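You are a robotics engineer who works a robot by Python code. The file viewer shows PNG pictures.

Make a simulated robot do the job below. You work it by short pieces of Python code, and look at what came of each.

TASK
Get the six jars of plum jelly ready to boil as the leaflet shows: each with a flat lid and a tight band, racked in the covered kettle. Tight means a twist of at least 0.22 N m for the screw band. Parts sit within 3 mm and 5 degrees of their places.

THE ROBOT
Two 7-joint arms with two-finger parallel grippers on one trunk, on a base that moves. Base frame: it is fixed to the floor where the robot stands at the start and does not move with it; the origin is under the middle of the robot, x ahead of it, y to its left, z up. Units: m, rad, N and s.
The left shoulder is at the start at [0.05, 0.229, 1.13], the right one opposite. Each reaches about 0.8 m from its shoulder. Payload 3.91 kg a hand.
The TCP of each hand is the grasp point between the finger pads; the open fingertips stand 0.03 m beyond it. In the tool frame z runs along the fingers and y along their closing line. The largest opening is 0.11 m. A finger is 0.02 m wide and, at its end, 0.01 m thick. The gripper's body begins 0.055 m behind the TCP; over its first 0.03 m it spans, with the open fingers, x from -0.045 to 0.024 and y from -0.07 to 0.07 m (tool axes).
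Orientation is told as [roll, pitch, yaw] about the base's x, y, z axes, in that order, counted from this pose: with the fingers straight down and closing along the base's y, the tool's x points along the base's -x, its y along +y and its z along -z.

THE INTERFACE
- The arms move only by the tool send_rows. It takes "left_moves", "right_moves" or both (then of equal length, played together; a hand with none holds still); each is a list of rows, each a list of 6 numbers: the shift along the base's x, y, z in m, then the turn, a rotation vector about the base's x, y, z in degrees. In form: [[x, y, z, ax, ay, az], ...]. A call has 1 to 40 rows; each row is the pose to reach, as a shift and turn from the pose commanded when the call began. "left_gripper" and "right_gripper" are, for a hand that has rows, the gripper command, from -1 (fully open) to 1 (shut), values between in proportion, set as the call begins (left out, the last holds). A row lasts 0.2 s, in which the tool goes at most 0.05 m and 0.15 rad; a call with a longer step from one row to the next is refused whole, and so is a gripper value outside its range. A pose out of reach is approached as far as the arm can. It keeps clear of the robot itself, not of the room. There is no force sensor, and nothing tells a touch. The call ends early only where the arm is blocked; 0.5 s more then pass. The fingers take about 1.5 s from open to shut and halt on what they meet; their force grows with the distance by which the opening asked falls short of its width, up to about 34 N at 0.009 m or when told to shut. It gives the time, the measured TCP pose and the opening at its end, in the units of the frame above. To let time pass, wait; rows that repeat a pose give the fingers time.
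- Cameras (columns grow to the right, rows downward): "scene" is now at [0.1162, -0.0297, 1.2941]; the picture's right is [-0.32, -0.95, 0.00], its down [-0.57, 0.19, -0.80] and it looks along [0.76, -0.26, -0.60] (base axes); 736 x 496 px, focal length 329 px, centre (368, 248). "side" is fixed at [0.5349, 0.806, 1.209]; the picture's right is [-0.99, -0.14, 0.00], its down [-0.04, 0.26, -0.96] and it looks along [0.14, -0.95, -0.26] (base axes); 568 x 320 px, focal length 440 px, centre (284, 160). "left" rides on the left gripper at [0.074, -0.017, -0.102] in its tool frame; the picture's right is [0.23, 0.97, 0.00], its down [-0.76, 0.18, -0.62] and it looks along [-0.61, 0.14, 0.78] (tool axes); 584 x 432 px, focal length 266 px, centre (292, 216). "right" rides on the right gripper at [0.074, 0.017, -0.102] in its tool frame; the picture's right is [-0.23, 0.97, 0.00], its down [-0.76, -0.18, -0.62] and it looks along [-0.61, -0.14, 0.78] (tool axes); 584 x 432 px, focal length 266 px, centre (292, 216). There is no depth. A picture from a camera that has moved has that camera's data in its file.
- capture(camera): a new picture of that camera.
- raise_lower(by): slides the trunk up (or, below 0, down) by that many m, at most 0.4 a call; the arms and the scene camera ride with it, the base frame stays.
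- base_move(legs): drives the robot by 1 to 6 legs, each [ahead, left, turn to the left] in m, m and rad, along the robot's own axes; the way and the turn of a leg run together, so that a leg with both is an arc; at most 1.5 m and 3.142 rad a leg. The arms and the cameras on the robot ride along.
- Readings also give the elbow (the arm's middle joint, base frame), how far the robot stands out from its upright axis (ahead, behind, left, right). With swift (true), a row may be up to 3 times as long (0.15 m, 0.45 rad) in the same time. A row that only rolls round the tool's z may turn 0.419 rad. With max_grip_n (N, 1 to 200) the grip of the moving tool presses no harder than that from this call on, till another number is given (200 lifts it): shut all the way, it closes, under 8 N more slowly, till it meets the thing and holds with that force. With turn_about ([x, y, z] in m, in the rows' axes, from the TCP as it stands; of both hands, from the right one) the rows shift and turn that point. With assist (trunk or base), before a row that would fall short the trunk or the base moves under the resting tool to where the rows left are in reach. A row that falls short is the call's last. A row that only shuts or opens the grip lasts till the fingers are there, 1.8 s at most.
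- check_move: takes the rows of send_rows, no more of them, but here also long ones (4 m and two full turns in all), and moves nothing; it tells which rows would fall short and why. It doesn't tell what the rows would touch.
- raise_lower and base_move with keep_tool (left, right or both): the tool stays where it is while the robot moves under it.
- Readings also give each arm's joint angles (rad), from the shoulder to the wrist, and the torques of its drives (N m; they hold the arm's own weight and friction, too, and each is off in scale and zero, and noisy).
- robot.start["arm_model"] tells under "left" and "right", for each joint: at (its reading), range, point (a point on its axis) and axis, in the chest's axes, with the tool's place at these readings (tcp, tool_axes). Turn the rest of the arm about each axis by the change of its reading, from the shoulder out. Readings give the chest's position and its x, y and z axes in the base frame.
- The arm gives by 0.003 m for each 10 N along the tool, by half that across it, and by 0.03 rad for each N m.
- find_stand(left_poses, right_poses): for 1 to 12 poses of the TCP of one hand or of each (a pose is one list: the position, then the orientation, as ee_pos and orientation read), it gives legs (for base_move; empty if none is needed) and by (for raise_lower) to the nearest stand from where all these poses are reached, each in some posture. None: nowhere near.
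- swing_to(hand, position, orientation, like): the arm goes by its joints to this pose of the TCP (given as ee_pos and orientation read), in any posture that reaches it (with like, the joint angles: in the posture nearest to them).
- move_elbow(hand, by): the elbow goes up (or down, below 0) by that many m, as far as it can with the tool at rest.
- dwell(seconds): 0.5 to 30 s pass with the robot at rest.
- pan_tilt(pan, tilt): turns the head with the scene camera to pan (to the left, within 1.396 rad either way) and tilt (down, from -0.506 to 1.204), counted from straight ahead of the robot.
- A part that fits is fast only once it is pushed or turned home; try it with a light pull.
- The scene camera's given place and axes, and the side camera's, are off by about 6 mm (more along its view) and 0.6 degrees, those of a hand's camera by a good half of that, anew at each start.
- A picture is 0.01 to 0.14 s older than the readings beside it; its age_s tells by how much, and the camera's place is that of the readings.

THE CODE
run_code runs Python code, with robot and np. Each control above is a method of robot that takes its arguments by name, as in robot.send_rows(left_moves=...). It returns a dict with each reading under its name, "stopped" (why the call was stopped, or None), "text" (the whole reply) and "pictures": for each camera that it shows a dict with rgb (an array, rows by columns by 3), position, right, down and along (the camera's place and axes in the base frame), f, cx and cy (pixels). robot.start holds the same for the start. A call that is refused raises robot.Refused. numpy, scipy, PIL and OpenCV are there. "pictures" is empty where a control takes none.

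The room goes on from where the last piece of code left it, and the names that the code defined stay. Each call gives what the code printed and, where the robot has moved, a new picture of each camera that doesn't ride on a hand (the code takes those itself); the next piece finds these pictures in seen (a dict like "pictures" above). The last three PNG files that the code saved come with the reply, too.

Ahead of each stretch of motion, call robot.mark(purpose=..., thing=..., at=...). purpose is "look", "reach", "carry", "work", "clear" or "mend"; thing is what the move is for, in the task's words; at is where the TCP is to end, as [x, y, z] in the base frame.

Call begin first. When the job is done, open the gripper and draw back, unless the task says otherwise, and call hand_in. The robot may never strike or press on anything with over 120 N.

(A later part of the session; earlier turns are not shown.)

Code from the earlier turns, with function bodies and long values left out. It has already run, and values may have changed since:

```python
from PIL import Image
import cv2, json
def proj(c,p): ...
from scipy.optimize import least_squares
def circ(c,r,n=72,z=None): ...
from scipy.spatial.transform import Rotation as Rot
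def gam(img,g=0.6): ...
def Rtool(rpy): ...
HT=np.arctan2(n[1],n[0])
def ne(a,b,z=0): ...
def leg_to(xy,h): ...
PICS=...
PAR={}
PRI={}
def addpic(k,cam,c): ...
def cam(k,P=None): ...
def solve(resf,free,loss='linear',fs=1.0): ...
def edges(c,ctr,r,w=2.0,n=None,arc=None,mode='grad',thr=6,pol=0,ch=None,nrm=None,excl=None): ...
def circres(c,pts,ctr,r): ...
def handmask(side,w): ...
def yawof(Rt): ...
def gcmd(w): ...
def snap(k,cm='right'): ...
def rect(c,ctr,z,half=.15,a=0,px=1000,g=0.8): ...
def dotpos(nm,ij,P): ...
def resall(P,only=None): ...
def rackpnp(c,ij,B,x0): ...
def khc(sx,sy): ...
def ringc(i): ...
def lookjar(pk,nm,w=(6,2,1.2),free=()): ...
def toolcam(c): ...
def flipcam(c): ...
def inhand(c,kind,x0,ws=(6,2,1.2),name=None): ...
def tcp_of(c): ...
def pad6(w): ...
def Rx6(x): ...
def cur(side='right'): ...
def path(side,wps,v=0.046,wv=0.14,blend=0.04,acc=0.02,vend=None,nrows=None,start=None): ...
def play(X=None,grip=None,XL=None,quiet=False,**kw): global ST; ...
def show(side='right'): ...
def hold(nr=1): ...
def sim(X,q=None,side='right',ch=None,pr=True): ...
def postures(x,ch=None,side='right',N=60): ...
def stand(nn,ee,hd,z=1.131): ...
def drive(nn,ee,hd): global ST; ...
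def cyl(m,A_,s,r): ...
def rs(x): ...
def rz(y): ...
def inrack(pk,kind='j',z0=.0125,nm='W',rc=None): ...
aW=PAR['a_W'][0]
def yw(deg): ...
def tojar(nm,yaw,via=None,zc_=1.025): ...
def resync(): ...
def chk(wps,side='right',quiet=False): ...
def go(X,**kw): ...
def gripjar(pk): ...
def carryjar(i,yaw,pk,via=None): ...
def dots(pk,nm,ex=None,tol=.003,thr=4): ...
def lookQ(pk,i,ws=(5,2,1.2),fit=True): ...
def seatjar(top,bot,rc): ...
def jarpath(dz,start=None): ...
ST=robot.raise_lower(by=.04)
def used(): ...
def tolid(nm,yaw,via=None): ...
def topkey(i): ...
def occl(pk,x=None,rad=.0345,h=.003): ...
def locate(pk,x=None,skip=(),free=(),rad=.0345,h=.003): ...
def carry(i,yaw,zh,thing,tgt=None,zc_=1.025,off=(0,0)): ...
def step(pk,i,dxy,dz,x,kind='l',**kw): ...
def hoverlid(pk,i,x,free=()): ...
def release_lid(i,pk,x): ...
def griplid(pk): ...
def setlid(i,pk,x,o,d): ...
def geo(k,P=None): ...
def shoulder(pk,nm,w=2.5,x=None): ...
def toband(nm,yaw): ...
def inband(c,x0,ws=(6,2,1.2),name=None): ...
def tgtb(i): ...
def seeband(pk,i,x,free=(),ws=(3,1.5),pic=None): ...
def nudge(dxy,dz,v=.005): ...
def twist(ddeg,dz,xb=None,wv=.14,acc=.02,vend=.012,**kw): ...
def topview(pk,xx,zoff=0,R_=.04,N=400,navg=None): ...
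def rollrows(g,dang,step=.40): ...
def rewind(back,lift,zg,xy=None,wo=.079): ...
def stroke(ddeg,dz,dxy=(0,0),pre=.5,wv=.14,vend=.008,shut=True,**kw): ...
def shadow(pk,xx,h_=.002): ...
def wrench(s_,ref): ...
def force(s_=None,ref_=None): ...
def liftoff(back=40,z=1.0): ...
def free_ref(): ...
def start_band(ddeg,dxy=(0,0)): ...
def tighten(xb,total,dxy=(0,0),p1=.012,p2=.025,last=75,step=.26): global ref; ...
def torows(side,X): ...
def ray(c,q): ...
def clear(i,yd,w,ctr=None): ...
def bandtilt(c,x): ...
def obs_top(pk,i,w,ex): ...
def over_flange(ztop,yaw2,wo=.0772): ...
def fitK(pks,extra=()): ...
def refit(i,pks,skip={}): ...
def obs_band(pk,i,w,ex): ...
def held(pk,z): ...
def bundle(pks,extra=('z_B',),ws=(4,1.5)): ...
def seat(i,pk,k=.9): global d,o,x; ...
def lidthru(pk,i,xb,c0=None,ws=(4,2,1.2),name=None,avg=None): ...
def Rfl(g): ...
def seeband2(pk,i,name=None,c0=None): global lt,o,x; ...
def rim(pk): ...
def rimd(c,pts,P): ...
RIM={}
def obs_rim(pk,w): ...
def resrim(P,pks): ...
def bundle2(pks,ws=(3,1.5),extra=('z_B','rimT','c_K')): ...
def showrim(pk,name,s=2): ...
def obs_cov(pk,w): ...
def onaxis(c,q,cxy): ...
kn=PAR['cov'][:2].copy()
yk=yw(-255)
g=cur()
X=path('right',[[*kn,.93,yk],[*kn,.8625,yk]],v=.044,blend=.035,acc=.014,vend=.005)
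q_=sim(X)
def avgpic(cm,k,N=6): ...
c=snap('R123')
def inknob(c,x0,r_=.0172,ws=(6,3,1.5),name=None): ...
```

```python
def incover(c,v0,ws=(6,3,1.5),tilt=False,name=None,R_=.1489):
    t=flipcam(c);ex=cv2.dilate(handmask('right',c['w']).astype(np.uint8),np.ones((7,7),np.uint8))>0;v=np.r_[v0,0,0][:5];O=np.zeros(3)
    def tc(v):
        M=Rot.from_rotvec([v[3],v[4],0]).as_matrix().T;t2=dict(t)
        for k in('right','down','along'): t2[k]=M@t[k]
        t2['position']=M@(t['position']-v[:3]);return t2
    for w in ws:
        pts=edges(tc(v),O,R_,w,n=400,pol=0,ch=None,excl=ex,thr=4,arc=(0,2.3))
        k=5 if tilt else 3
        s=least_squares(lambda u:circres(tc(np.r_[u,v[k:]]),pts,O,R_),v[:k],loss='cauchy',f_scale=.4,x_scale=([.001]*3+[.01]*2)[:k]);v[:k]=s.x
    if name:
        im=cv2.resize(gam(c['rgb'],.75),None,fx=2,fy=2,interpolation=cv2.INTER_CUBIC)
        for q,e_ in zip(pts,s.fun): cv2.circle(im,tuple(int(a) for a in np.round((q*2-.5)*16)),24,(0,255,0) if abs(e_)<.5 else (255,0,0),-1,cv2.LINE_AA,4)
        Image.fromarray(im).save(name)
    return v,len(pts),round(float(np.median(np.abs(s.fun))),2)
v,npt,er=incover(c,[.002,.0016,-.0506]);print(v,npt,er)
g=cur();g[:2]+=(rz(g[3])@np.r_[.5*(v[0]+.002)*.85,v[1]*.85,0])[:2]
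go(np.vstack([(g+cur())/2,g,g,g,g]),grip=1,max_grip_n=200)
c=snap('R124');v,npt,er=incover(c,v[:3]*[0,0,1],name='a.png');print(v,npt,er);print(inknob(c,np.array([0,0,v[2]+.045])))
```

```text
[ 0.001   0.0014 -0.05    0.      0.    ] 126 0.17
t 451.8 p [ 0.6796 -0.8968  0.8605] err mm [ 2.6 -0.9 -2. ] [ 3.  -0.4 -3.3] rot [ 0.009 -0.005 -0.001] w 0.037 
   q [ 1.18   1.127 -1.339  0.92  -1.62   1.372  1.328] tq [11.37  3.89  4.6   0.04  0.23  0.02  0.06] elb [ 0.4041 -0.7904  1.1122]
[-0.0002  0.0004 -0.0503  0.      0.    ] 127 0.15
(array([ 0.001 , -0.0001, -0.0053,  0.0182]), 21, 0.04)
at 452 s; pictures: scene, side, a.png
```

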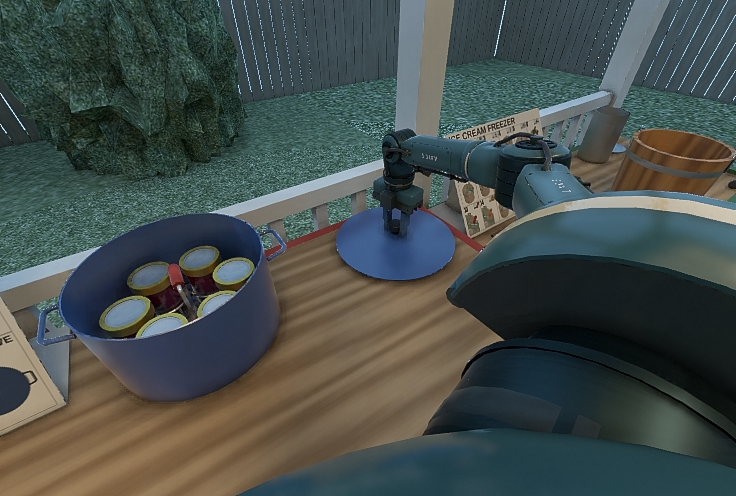

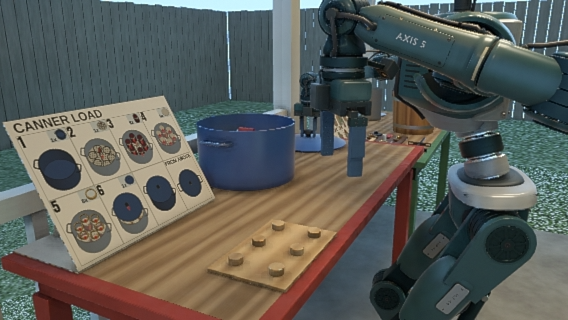

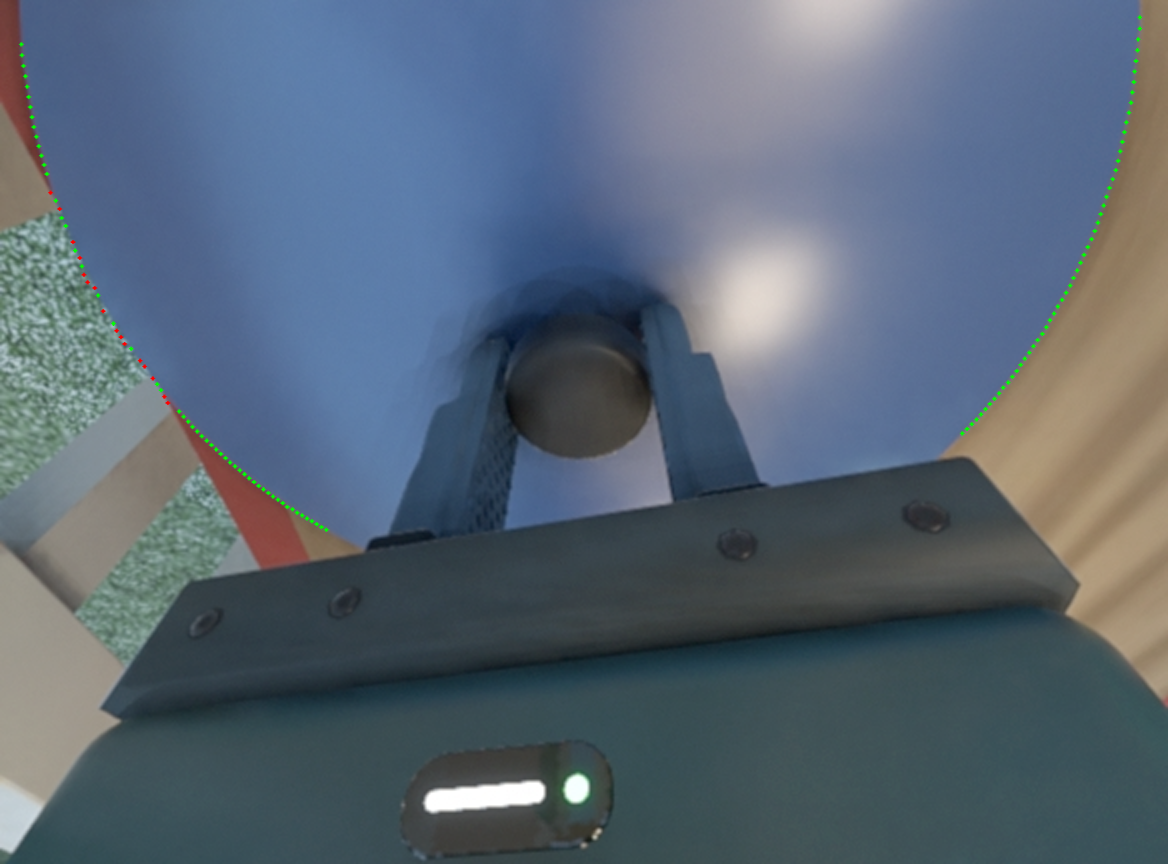

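```python
cK=PAR['c_K'].copy();g=cur();tg=cK-np.array([.001,-.0003])-(rz(g[3])@np.r_[v[:2],0])[:2]
robot.mark(purpose='carry',thing='kettle cover',at=[float(cK[0]),float(cK[1]),1.023])
u=tg-g[:2];u/=np.linalg.norm(u)
X=path('right',[[g[0],g[1],.93,g[3]],[*(g[:2]+u*.10),1.075,g[3]],[*tg,1.075,g[3]],[*tg,1.041,g[3]]],v=.036,blend=[.04,.06,.025],acc=.007,vend=.003);print(len(X))
for r_ in X:
    dk=np.linalg.norm(r_[:2]-cK)
    if dk<.35: assert r_[2]-.0606>(.965 if dk>.31 else .978),r_
go(X)
c=snap('R125');v,npt,er=incover(c,v[:3],name='a.png');print(v,npt,er,incover(c,v[:3],ws=(3,1.5),tilt=True),inknob(c,np.array([0,0,-.0053])))
c=avgpic('scene','S10');d_=avgpic('side','D10')
Image.fromarray(cv2.resize(gam(c['rgb'],.7)[150:420,20:320],None,fx=4,fy=4,interpolation=cv2.INTER_CUBIC)).save('b.png')
Image.fromarray(cv2.resize(gam(d_['rgb'],.7)[90:200,180:320],None,fx=8,fy=8,interpolation=cv2.INTER_CUBIC)).save('c.png')
```

```text
26
t 457.5 p [ 0.8278 -0.4553  1.0405] err mm [ 2.7 -1.8 -0.5] [ 3.9 -3.3  0. ] rot [ 0.009 -0.005 -0.001] w 0.037 
   q [ 1.606  0.328 -1.384  1.045 -1.639  1.751  2.265] tq [19.55 -0.32  6.08 -0.38 -0.11 -0.12  0.01] elb [ 0.5804 -0.6174  1.1754]
[-0.0003  0.0005 -0.0506  0.      0.    ] 134 0.11 (array([-0.0007,  0.0002, -0.0505,  0.0023, -0.0031]), 135, 0.09) (array([ 0.0012, -0.0002, -0.0053,  0.0181]), 21, 0.06)
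at 457 s; pictures: scene, side, a.png, b.png, c.png
```

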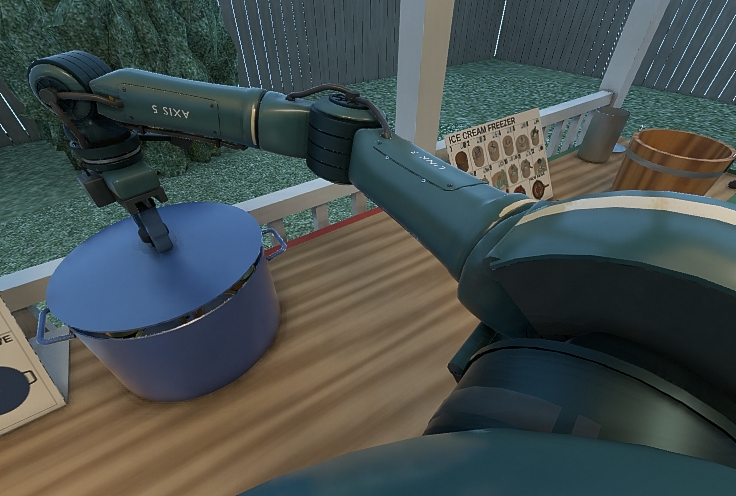

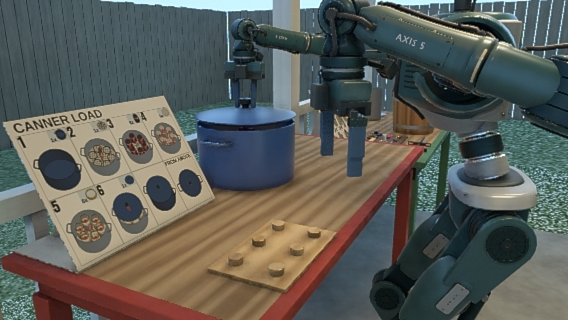

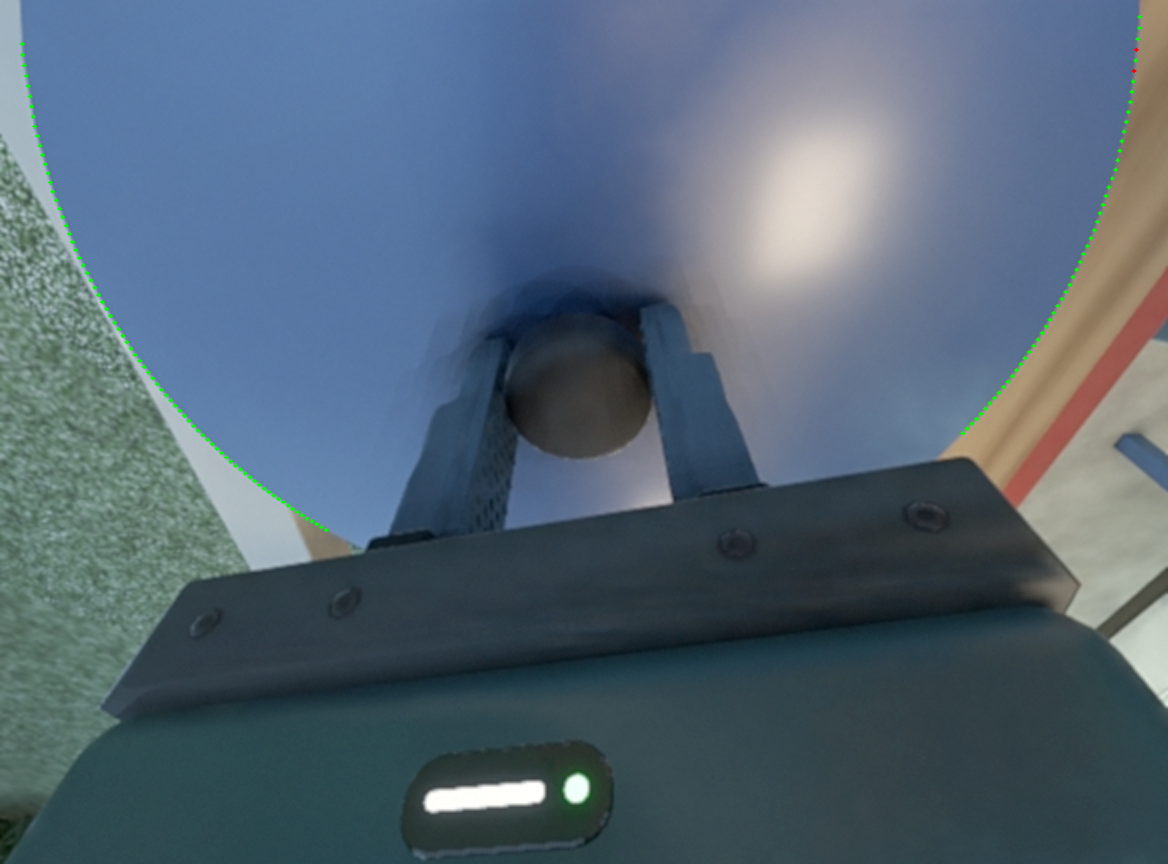

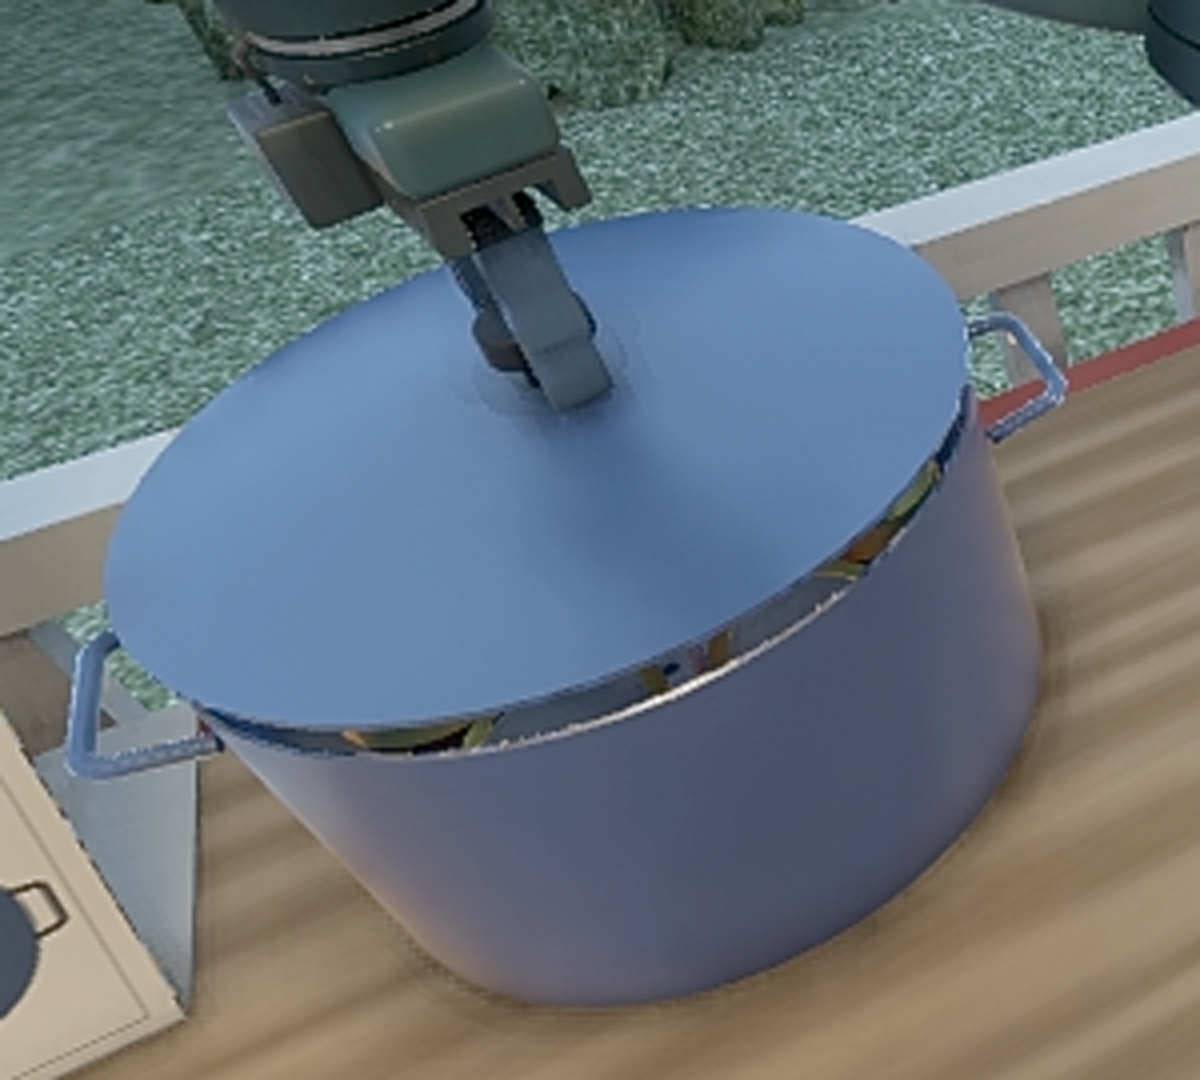

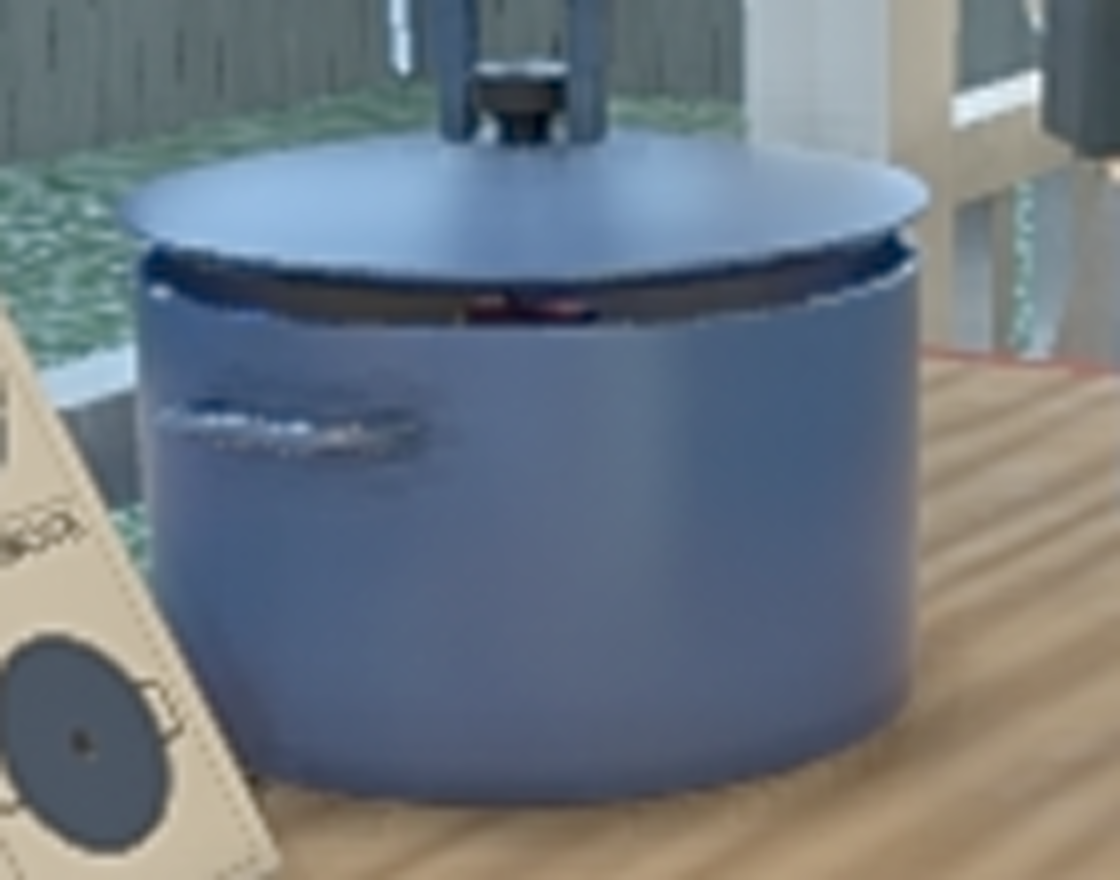

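```python
def rim_scene(pk,w,near_only=False):
    c=cam(pk);Rm,zc,rt=PAR['rimT'];p0=np.array(c['position']);A=[];S=[]
    for a in np.radians(np.arange(0,360,6)):
        u=np.array([np.cos(a),np.sin(a)]);D=np.r_[PAR['c_K']+Rm*u,zc]-p0;dr=D[:2]@u;sg=1 if dr>0 else -1
        if near_only and dr>-.15: continue
        nn=np.array([-D[2],dr])/np.hypot(dr,D[2])*sg
        pts=edges(c,[*PAR['c_K'],zc+rt*nn[1]],Rm+rt*nn[0],w,n=240,arc=(a,np.radians(3.01)),thr=4);A+=list(pts);S+=[sg]*len(pts)
    RIM[pk]=(np.array(A).reshape(-1,2),np.array(S));return len(A)
for pk in('S9','D9'):
    PRI['p_'+pk]=(np.zeros(6),np.array([.0015]*3+[.002]*3))
    for w in(2,1.2):
        n_=rim_scene(pk,w);sd,rr=solve(lambda P:resrim(P,[pk])*(1 if pk=='S9' else .4),['p_'+pk],loss='c')
    print(pk,n_,PAR['p_'+pk]*1e3,np.median(np.abs(rimd(cam(pk),RIM[pk][0],PAR)-RIM[pk][1]*PAR['rimT'][2]))*1e3)
def regist(pk,pk0,boxes):
    # shift of still patches between two pictures of one camera
    A=cv2.GaussianBlur(PICS[pk0][1]['rgb'].astype(np.float32).mean(2),(0,0),.8);B=cv2.GaussianBlur(PICS[pk][1]['rgb'].astype(np.float32).mean(2),(0,0),.8);out=[]
    for x0,y0,x1,y1 in boxes:
        M=np.array([[1,0,x0],[0,1,y0]],np.float32);cc_,M=cv2.findTransformECC(A[y0:y1,x0:x1],B,M,cv2.MOTION_TRANSLATION,(3,200,1e-6),None,1);out.append((M[0,2]-x0,M[1,2]-y0,cc_))
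    return np.array(out)
BX=[(33,328,70,352),(268,226,292,262),(100,365,230,410),(20,385,75,440),(245,300,290,370)]
print(regist('S10','S9',BX),regist('D10','D9',[(190,135,300,195)]))
print(np.array(PICS['S10'][1]['position'])-PICS['S9'][1]['position'],np.array(PICS['S10'][1]['along'])-PICS['S9'][1]['along'])
showrim('S9','a.png')
```

```text
S9 247 [-0.2162 -1.0207  0.1127 -0.3114  0.2552  0.1351] 0.629183937230629
D9 294 [ 0.5325  0.9303 -0.8361  1.2061  1.1466 -0.334 ] 1.0883915393905697
[[-0.5983 -0.3468  0.9693]
 [-0.0571 -0.1723  0.7794]
 [-0.381  -0.0191  0.9978]
 [-0.4275 -0.1425  0.9984]
 [-0.12   -0.3227  0.9875]] [[-0.0484 -0.0226  0.9941]]
[ 0.0004 -0.0001 -0.0007] [-0.0003 -0.0001 -0.0001]
at 457 s; pictures: a.png
```

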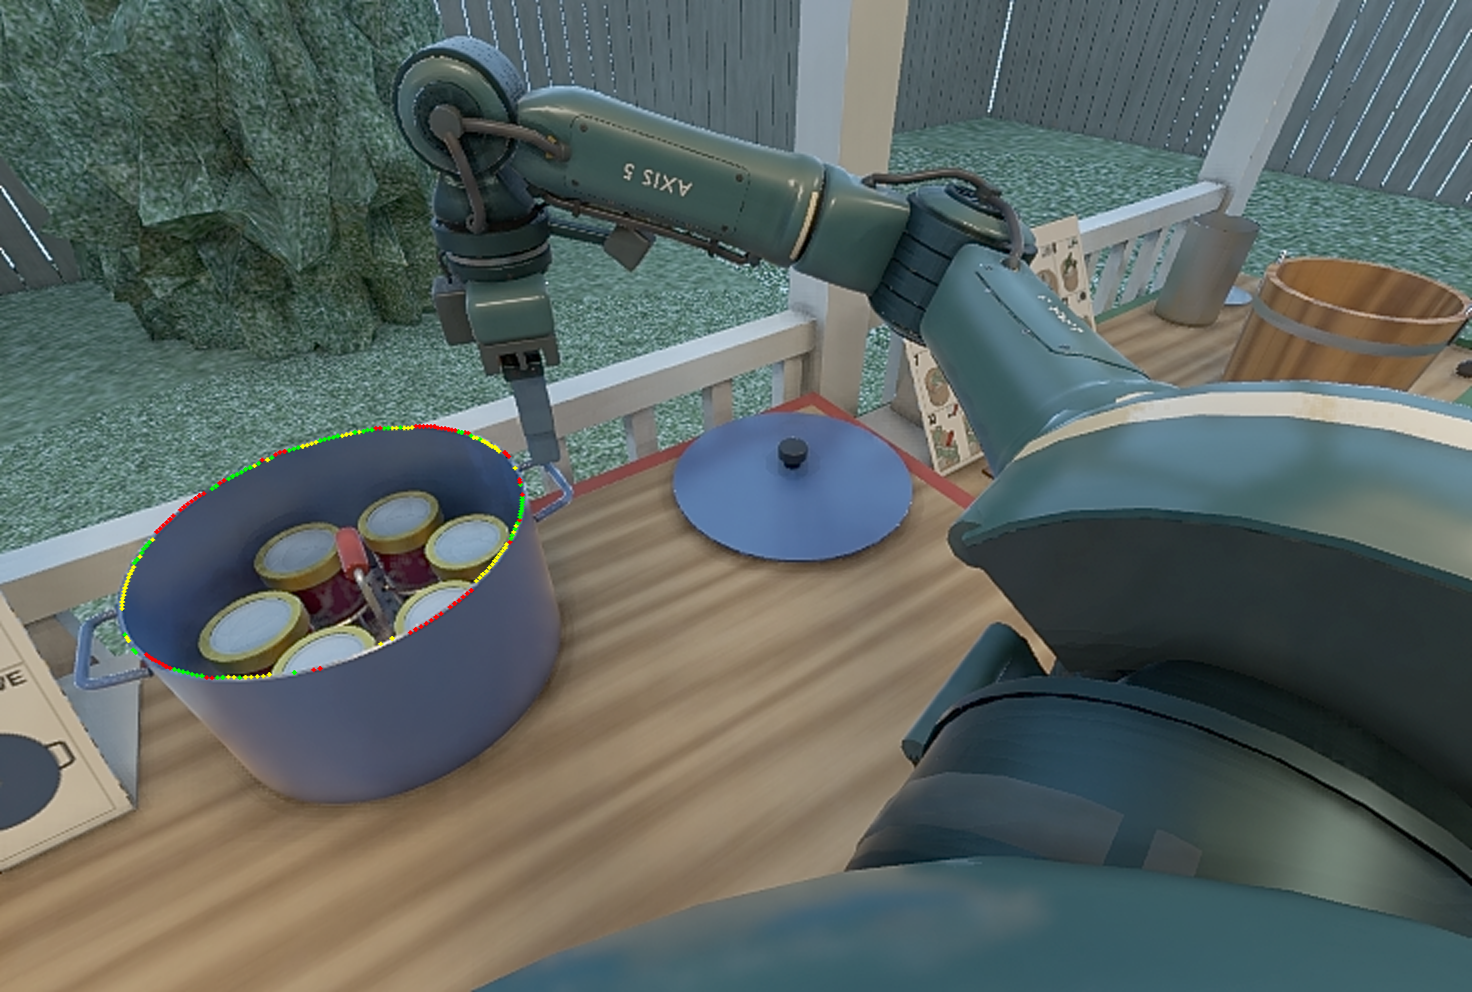

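```python
def covfit(pks,pkd,v0,name=None,zs=.0012):
    sh=regist(pks,'S9',[BX[0],BX[2],BX[3],BX[4]])[:,:2].mean(0)
    c1=dict(cam('S9'));c1['rgb']=PICS[pks][1]['rgb'];c1['cx']+=sh[0];c1['cy']+=sh[1]
    c2=dict(cam('D9'));c2['rgb']=PICS[pkd][1]['rgb'];v=np.r_[v0,0,0,.1489];O=np.zeros(3)
    def tc(t,v):
        M=Rot.from_rotvec([v[3],v[4],0]).as_matrix().T;t2=dict(t)
        for k in('right','down','along'): t2[k]=M@np.array(t[k])
        t2['position']=M@(np.array(t['position'])-v[:3]);return t2
    for w in(2,1.2):
        p1=edges(tc(c1,v),O,v[5],w,n=240,pol=-1,ch=(-.6,0,1),thr=3)
        ad=np.arctan2(*(np.array(c2['position'])-v[:3])[1::-1])
        p2=np.vstack([edges(tc(c2,v),O,v[5],w,n=240,pol=-1,ch=(-.6,0,1),thr=3,arc=(ad+s_*1.55,.55)) for s_ in(-1,1)])
        f=lambda u:np.r_[circres(tc(c1,u),p1,O,u[5])/.3/np.sqrt(len(p1)/10),circres(tc(c2,u),p2,O,u[5])/.3/np.sqrt(len(p2)/8),(u[2]-v0[2])/zs,u[3]/.008,u[4]/.008,(u[5]-.1489)/.0006]
        s=least_squares(f,v,loss='cauchy',f_scale=1.,x_scale=[.001]*3+[.01]*2+[.001]);v=s.x
    sd=np.sqrt(np.diag(np.linalg.inv(s.jac.T@s.jac)))
    print('cover-kettle mm',(v[:2]-PAR['c_K'])*1e3,'z',v[2].round(4),'tilt',v[3:5],'r',v[5].round(4),'sd',sd*1e3,len(p1),len(p2),np.median(np.abs(circres(tc(c1,v),p1,O,v[5]))).round(2),np.median(np.abs(circres(tc(c2,v),p2,O,v[5]))).round(2))
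    if name:
        ims=[]
        for c_,p_,bx,s_ in((c1,p1,(30,185,290,355),4),(c2,p2,(185,98,315,140),8)):
            im=cv2.resize(gam(c_['rgb'],.7)[bx[1]:bx[3],bx[0]:bx[2]],None,fx=s_,fy=s_,interpolation=cv2.INTER_CUBIC)
            cv2.polylines(im,[np.round(((proj(tc(c_,v),circ(O,v[5],120))-bx[:2])*s_-.5)*16).astype(np.int32)],True,(0,255,0),1,cv2.LINE_AA,4)
            for q in p_: cv2.circle(im,tuple(int(a) for a in np.round(((q-bx[:2])*s_-.5)*16)),20,(255,0,0),-1,cv2.LINE_AA,4)
            ims.append(im)
        Image.fromarray(np.vstack(ims)).save(name)
    return v
def bykin():
    R_=Rtool(ST['right_orientation'])@np.diag([-1,1,-1]);return np.array(ST['right_ee_pos'])+R_@v[:3]
ok=bykin();print('by the arm',ok,(ok[:2]-cK)*1e3)
cv_=covfit('S10','D10',ok,'a.png')
```

```text
by the arm [ 0.8275 -0.4551  0.9899] [ 1.8127 -1.1227]
cover-kettle mm [ 0.0584 -0.9462] z 0.9924 tilt [0.0036 0.0034] r 0.1485 sd [0.5191 0.2854 0.3506 2.5601 2.0625 0.275 ] 194 83 0.36 0.2
at 457 s; pictures: a.png
```

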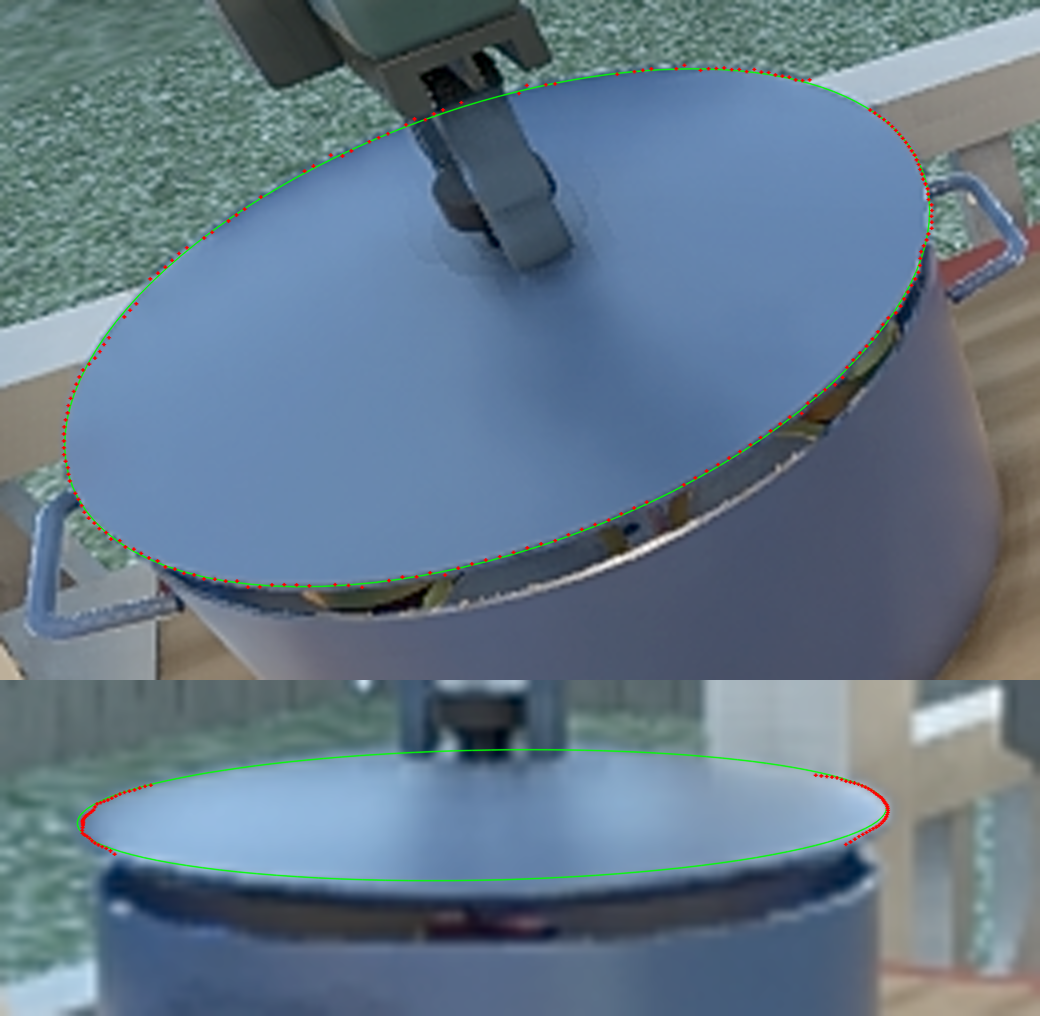

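```python
ref=np.array(ST['right_joint torques'])
g=cur();a=g.copy();a[:2]+=[-.0007,.0009];a[2]-=.004;b=a.copy();b[2]=g[2]-.016
go(path('right',[a,b],v=.005,acc=.003,vend=.002,blend=.002));force()
c=snap('R126');v,npt,er=incover(c,v[:3],ws=(3,1.5));print(v,incover(c,v[:3],ws=(3,1.5),tilt=True))
avgpic('scene','S11');avgpic('side','D11');ok=bykin();print('by the arm',ok,(ok[:2]-cK)*1e3);cv_=covfit('S11','D11',ok+[-.001,0,.0012],'a.png')
```

```text
t 458.9 p [ 0.8276 -0.4558  1.0245] err mm [ 3.2 -3.2 -0.5] [ 3.7 -3.8 -1.9] rot [ 0.009 -0.005 -0.001] w 0.037 
   q [ 1.576  0.337 -1.393  1.065 -1.651  1.723  2.272] tq [19.31  0.29  6.28 -0.09 -0.04 -0.07  0.06] elb [ 0.5773 -0.6201  1.1691]
   force [-0.49  0.12  0.05 -0.05] tq7 net -0.007
[-0.0002  0.0005 -0.0505  0.      0.    ] (array([-0.001 ,  0.0002, -0.0505,  0.0026, -0.0065]), 134, 0.09)
by the arm [ 0.8273 -0.4555  0.974 ] [ 1.6377 -1.5099]
cover-kettle mm [ 0.206  -1.3456] z 0.9749 tilt [0.0041 0.0044] r 0.1486 sd [0.4886 0.2793 0.3471 2.6232 2.135  0.264 ] 192 84 0.19 0.23
at 459 s; pictures: scene, side, a.png
```

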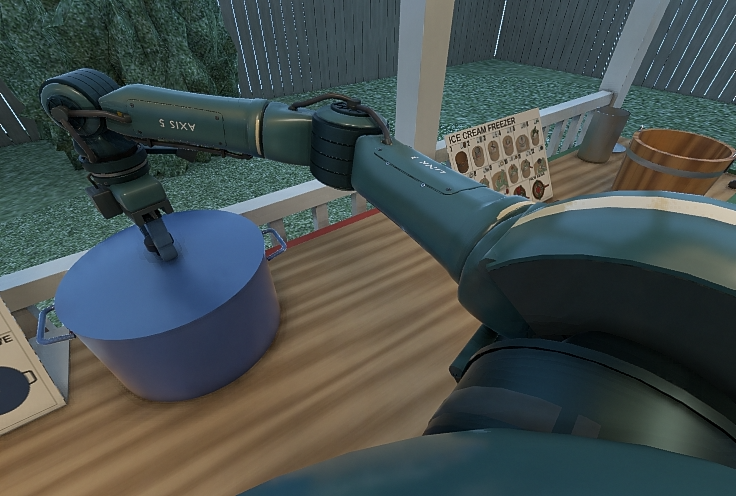

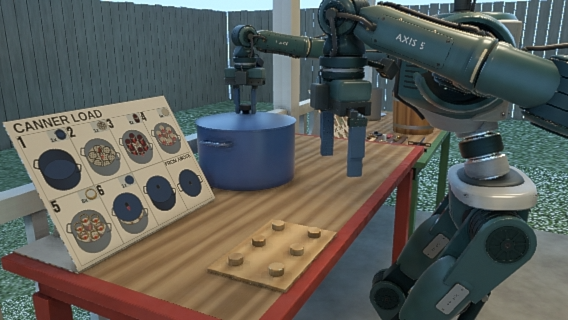

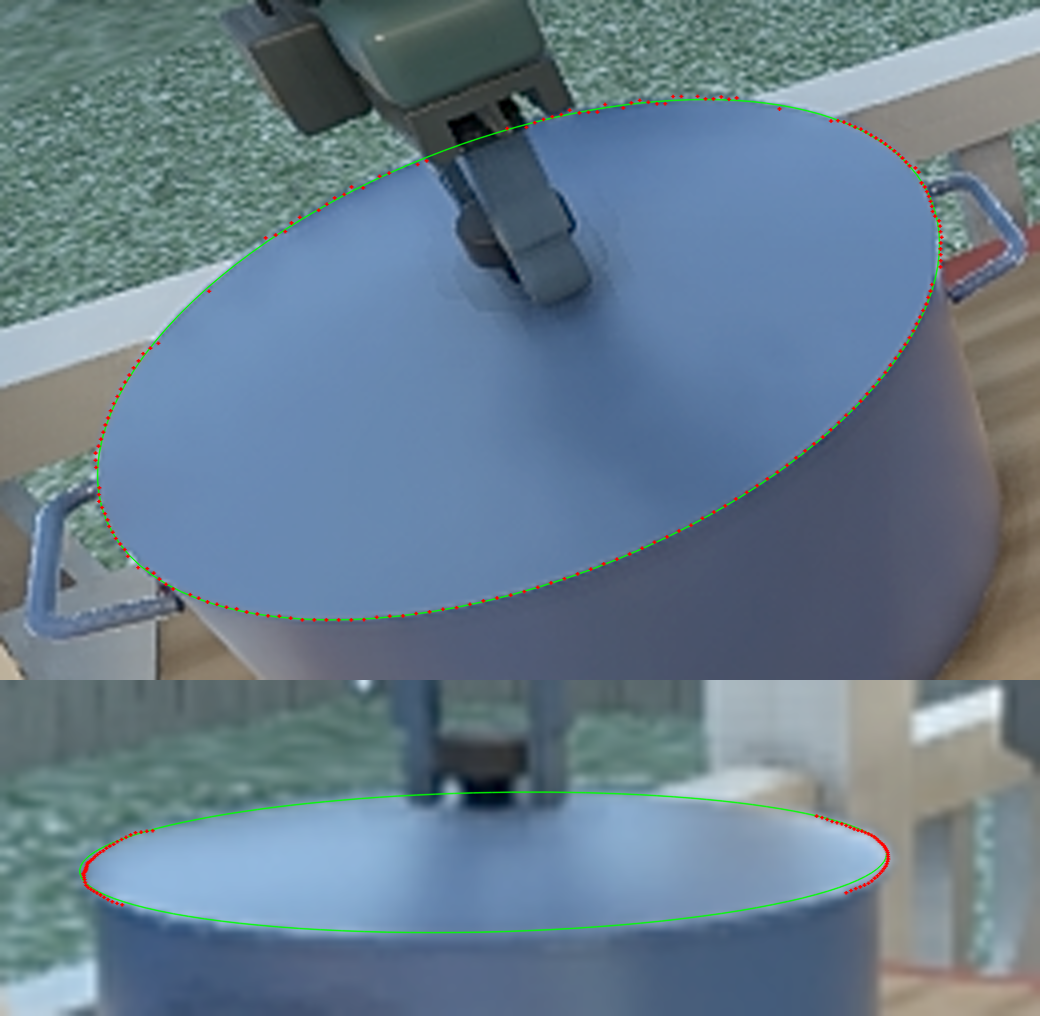

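```python
g=cur();a=g.copy();a[:2]+=[-.0005,.0013];a[2]-=.0005;b=a.copy();b[2]=g[2]-.009
X1=path('right',[a],v=.002,acc=.002,vend=.002);go(np.vstack([X1,path('right',[b],v=.004,acc=.002,vend=.002,start=a)]));force()
c=snap('R127');v,npt,er=incover(c,v[:3],ws=(3,1.5));print(v,incover(c,v[:3],ws=(3,1.5),tilt=True))
avgpic('scene','S12');avgpic('side','D12');ok=bykin();print('by the arm',ok,(ok[:2]-cK)*1e3);cv_=covfit('S12','D12',ok+[-.001,0,.001],'a.png')
```

```text
t 460.4 p [ 0.8252 -0.4516  1.0218] err mm [ 1.3 -0.3  5.8] [2.9 0.2 7.4] rot [ 0.011 -0.007 -0.001] w 0.037 
   q [ 1.573  0.333 -1.393  1.068 -1.653  1.719  2.279] tq [11.45 -0.11  2.27  0.27  0.22  0.22  0.1 ] elb [ 0.5775 -0.616   1.1684]
   force [ -2.54   0.55 -14.18  -0.09] tq7 net 0.033
[-0.0004  0.0007 -0.0505  0.      0.    ] (array([-0.0009,  0.0002, -0.0505,  0.0035, -0.004 ]), 135, 0.1)
by the arm [ 0.8248 -0.4514  0.9713] [-0.8545  2.5674]
cover-kettle mm [-1.1846  2.3364] z 0.9736 tilt [0.0017 0.0036] r 0.1482 sd [0.4764 0.2677 0.351  2.5167 2.2697 0.2571] 189 84 0.21 0.26
at 460 s; pictures: scene, side, a.png
```

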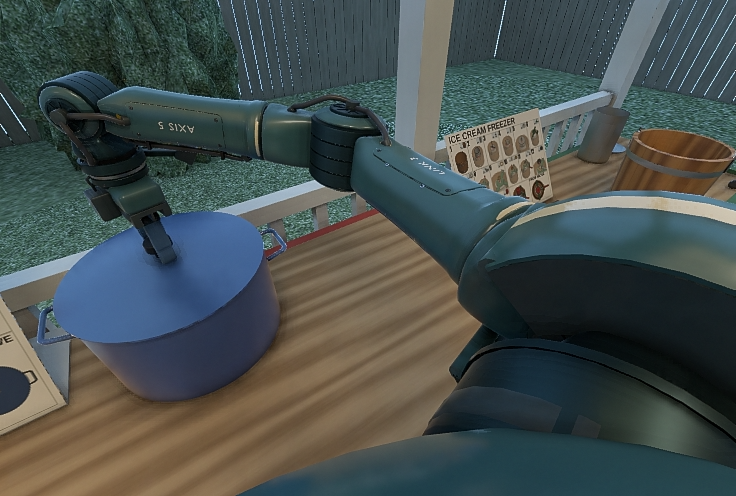

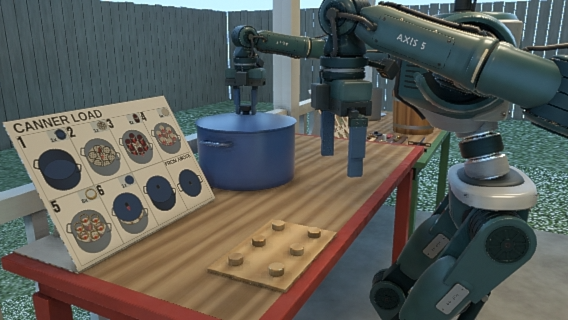

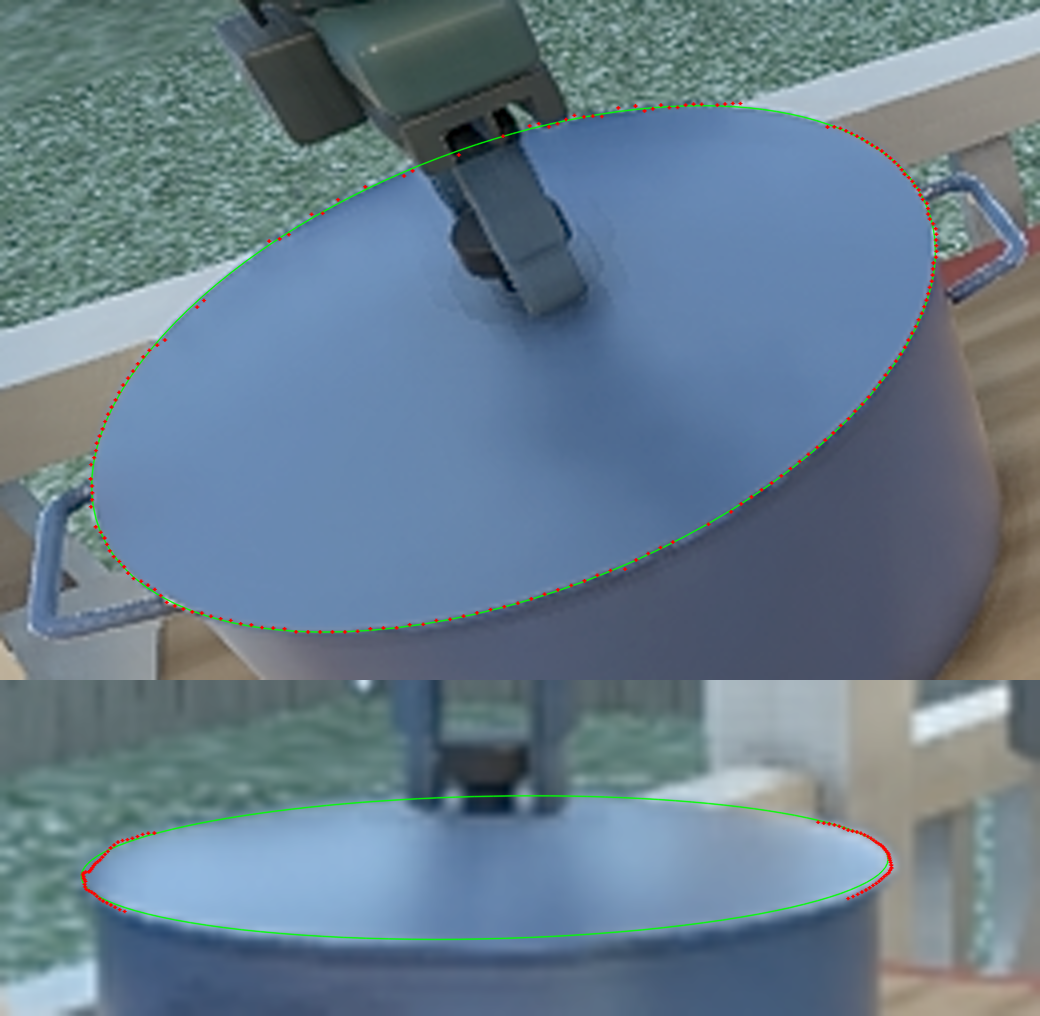

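```python
g=cur();a=g.copy();a[:2]+=[.0005,-.0012];a[2]=1.021
go(path('right',[a],v=.002,acc=.001,vend=.001));force()
c=snap('R128');v,npt,er=incover(c,v[:3],ws=(3,1.5))
avgpic('scene','S13');avgpic('side','D13');ok=bykin();print('by the arm',ok,(ok[:2]-cK)*1e3);cv_=covfit('S13','D13',np.r_[ok[:2],.973],'a.png')
```

```text
t 461.6 p [ 0.8262 -0.4532  1.0224] err mm [ 1.8 -0.7  1.4] [3.4 0.1 2. ] rot [ 0.011 -0.007  0.001] w 0.037 
   q [ 1.573  0.333 -1.393  1.063 -1.653  1.719  2.276] tq [16.31  0.24  4.37 -0.98 -0.17  0.09  0.  ] elb [ 0.5796 -0.6146  1.1671]
   force [-0.61 -0.97 -5.89  0.01] tq7 net -0.067
by the arm [ 0.8258 -0.4531  0.9719] [0.1283 0.8928]
cover-kettle mm [0.0023 1.3547] z 0.9737 tilt [0.0026 0.0031] r 0.1484 sd [0.488  0.2715 0.3545 2.558  2.2159 0.2641] 186 84 0.2 0.29
at 462 s; pictures: scene, side, a.png
```

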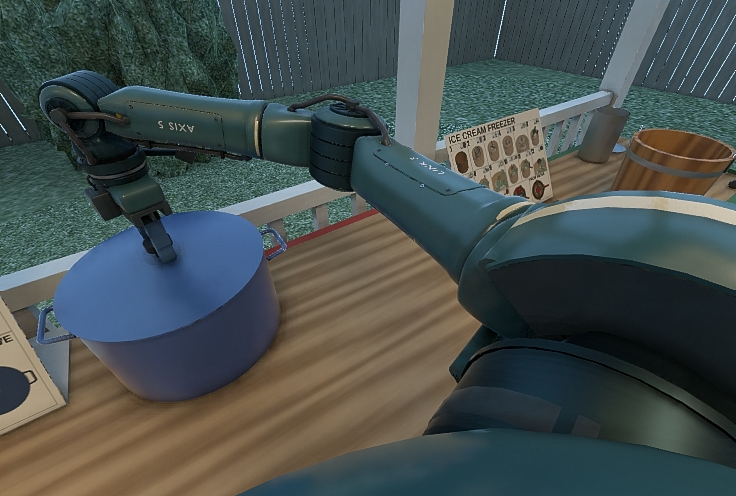

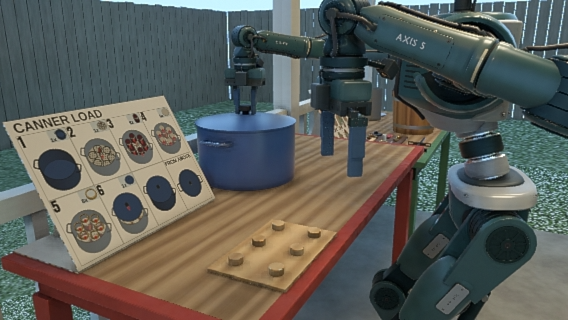

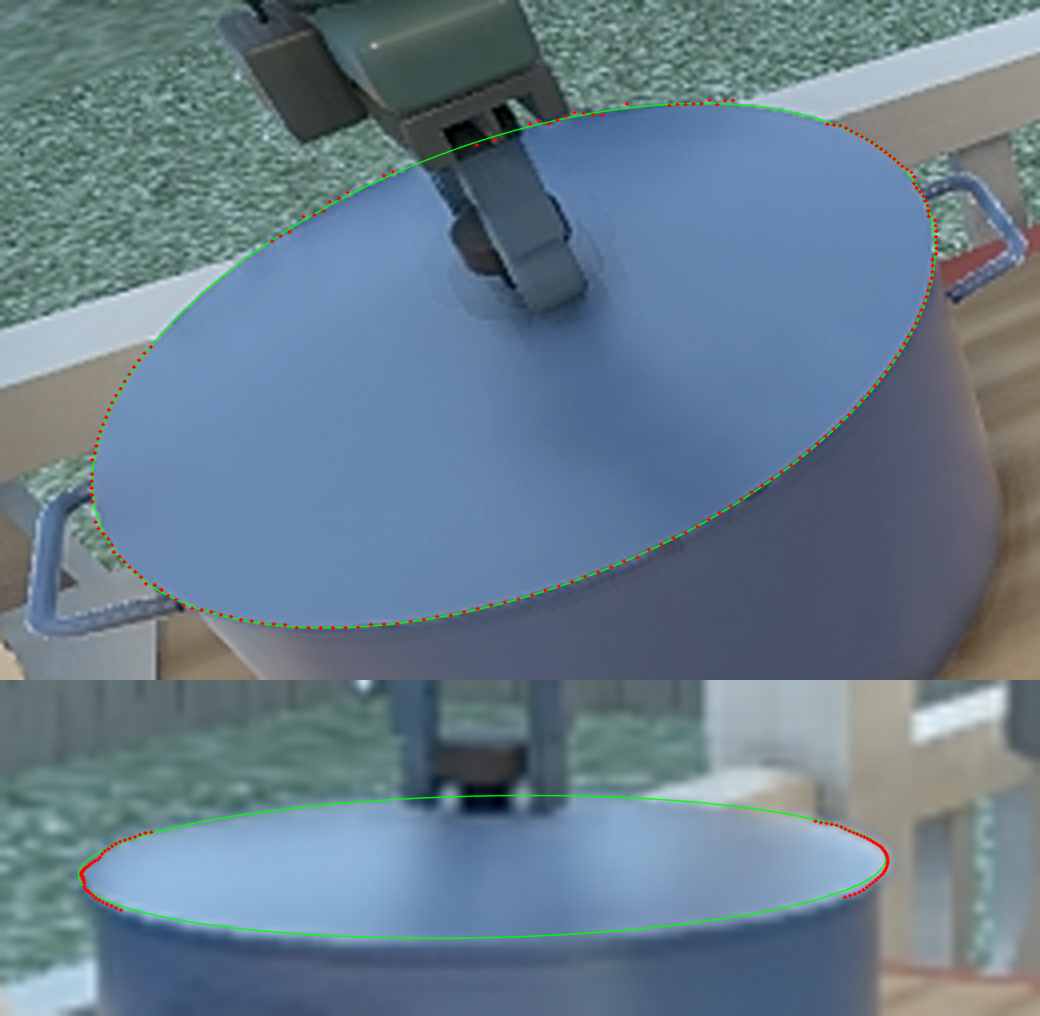

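```python
g=cur();end=[.64,-.55,1.11]
robot.mark(purpose='clear',thing='kettle cover',at=end)
X=np.vstack([hold(1),path('right',[[g[0],g[1],1.095,g[3]],[*end,g[3]]],v=.04,blend=.025,acc=.01,vend=.012)])
go(X,grip=gcmd(.085))
avgpic('scene','S14');avgpic('side','D14');cv_=covfit('S14','D14',np.r_[cK+[0,.001],.973],'a.png')
print(regist('D14','D9',[(195,135,297,192)]))
c=snap('R129');Image.fromarray(cv2.resize(gam(c['rgb'],.75),None,fx=2,fy=2,interpolation=cv2.INTER_CUBIC)).save('b.png')
s0=PICS['S'][1]
Image.fromarray(np.hstack([cv2.resize(gam(PICS[k][1]['rgb'],.75),None,fx=1.5,fy=1.5,interpolation=cv2.INTER_CUBIC) for k in('D','D14')])).save('c.png')
```

```text
t 465.1 p [ 0.6419 -0.553   1.1095] err mm [ 1.9 -3.  -0.5] [ 3.1 -2.1 -0.6] rot [ 0.007 -0.007 -0.001] w 0.0843 
   q [ 1.84   0.974 -1.459  1.918 -1.307  1.819  2.539] tq [11.21 -1.67  5.35 -2.23 -0.03  0.04  0.08] elb [ 0.4478 -0.7689  1.2179]
cover-kettle mm [-2.6171  1.849 ] z 0.9737 tilt [-0.0011 -0.0011] r 0.148 sd [0.5135 0.2816 0.368  2.6086 2.1621 0.2769] 205 84 0.16 0.39
[[-0.0106 -0.0058  0.9957]]
at 465 s; pictures: scene, side, a.png, b.png, c.png
```

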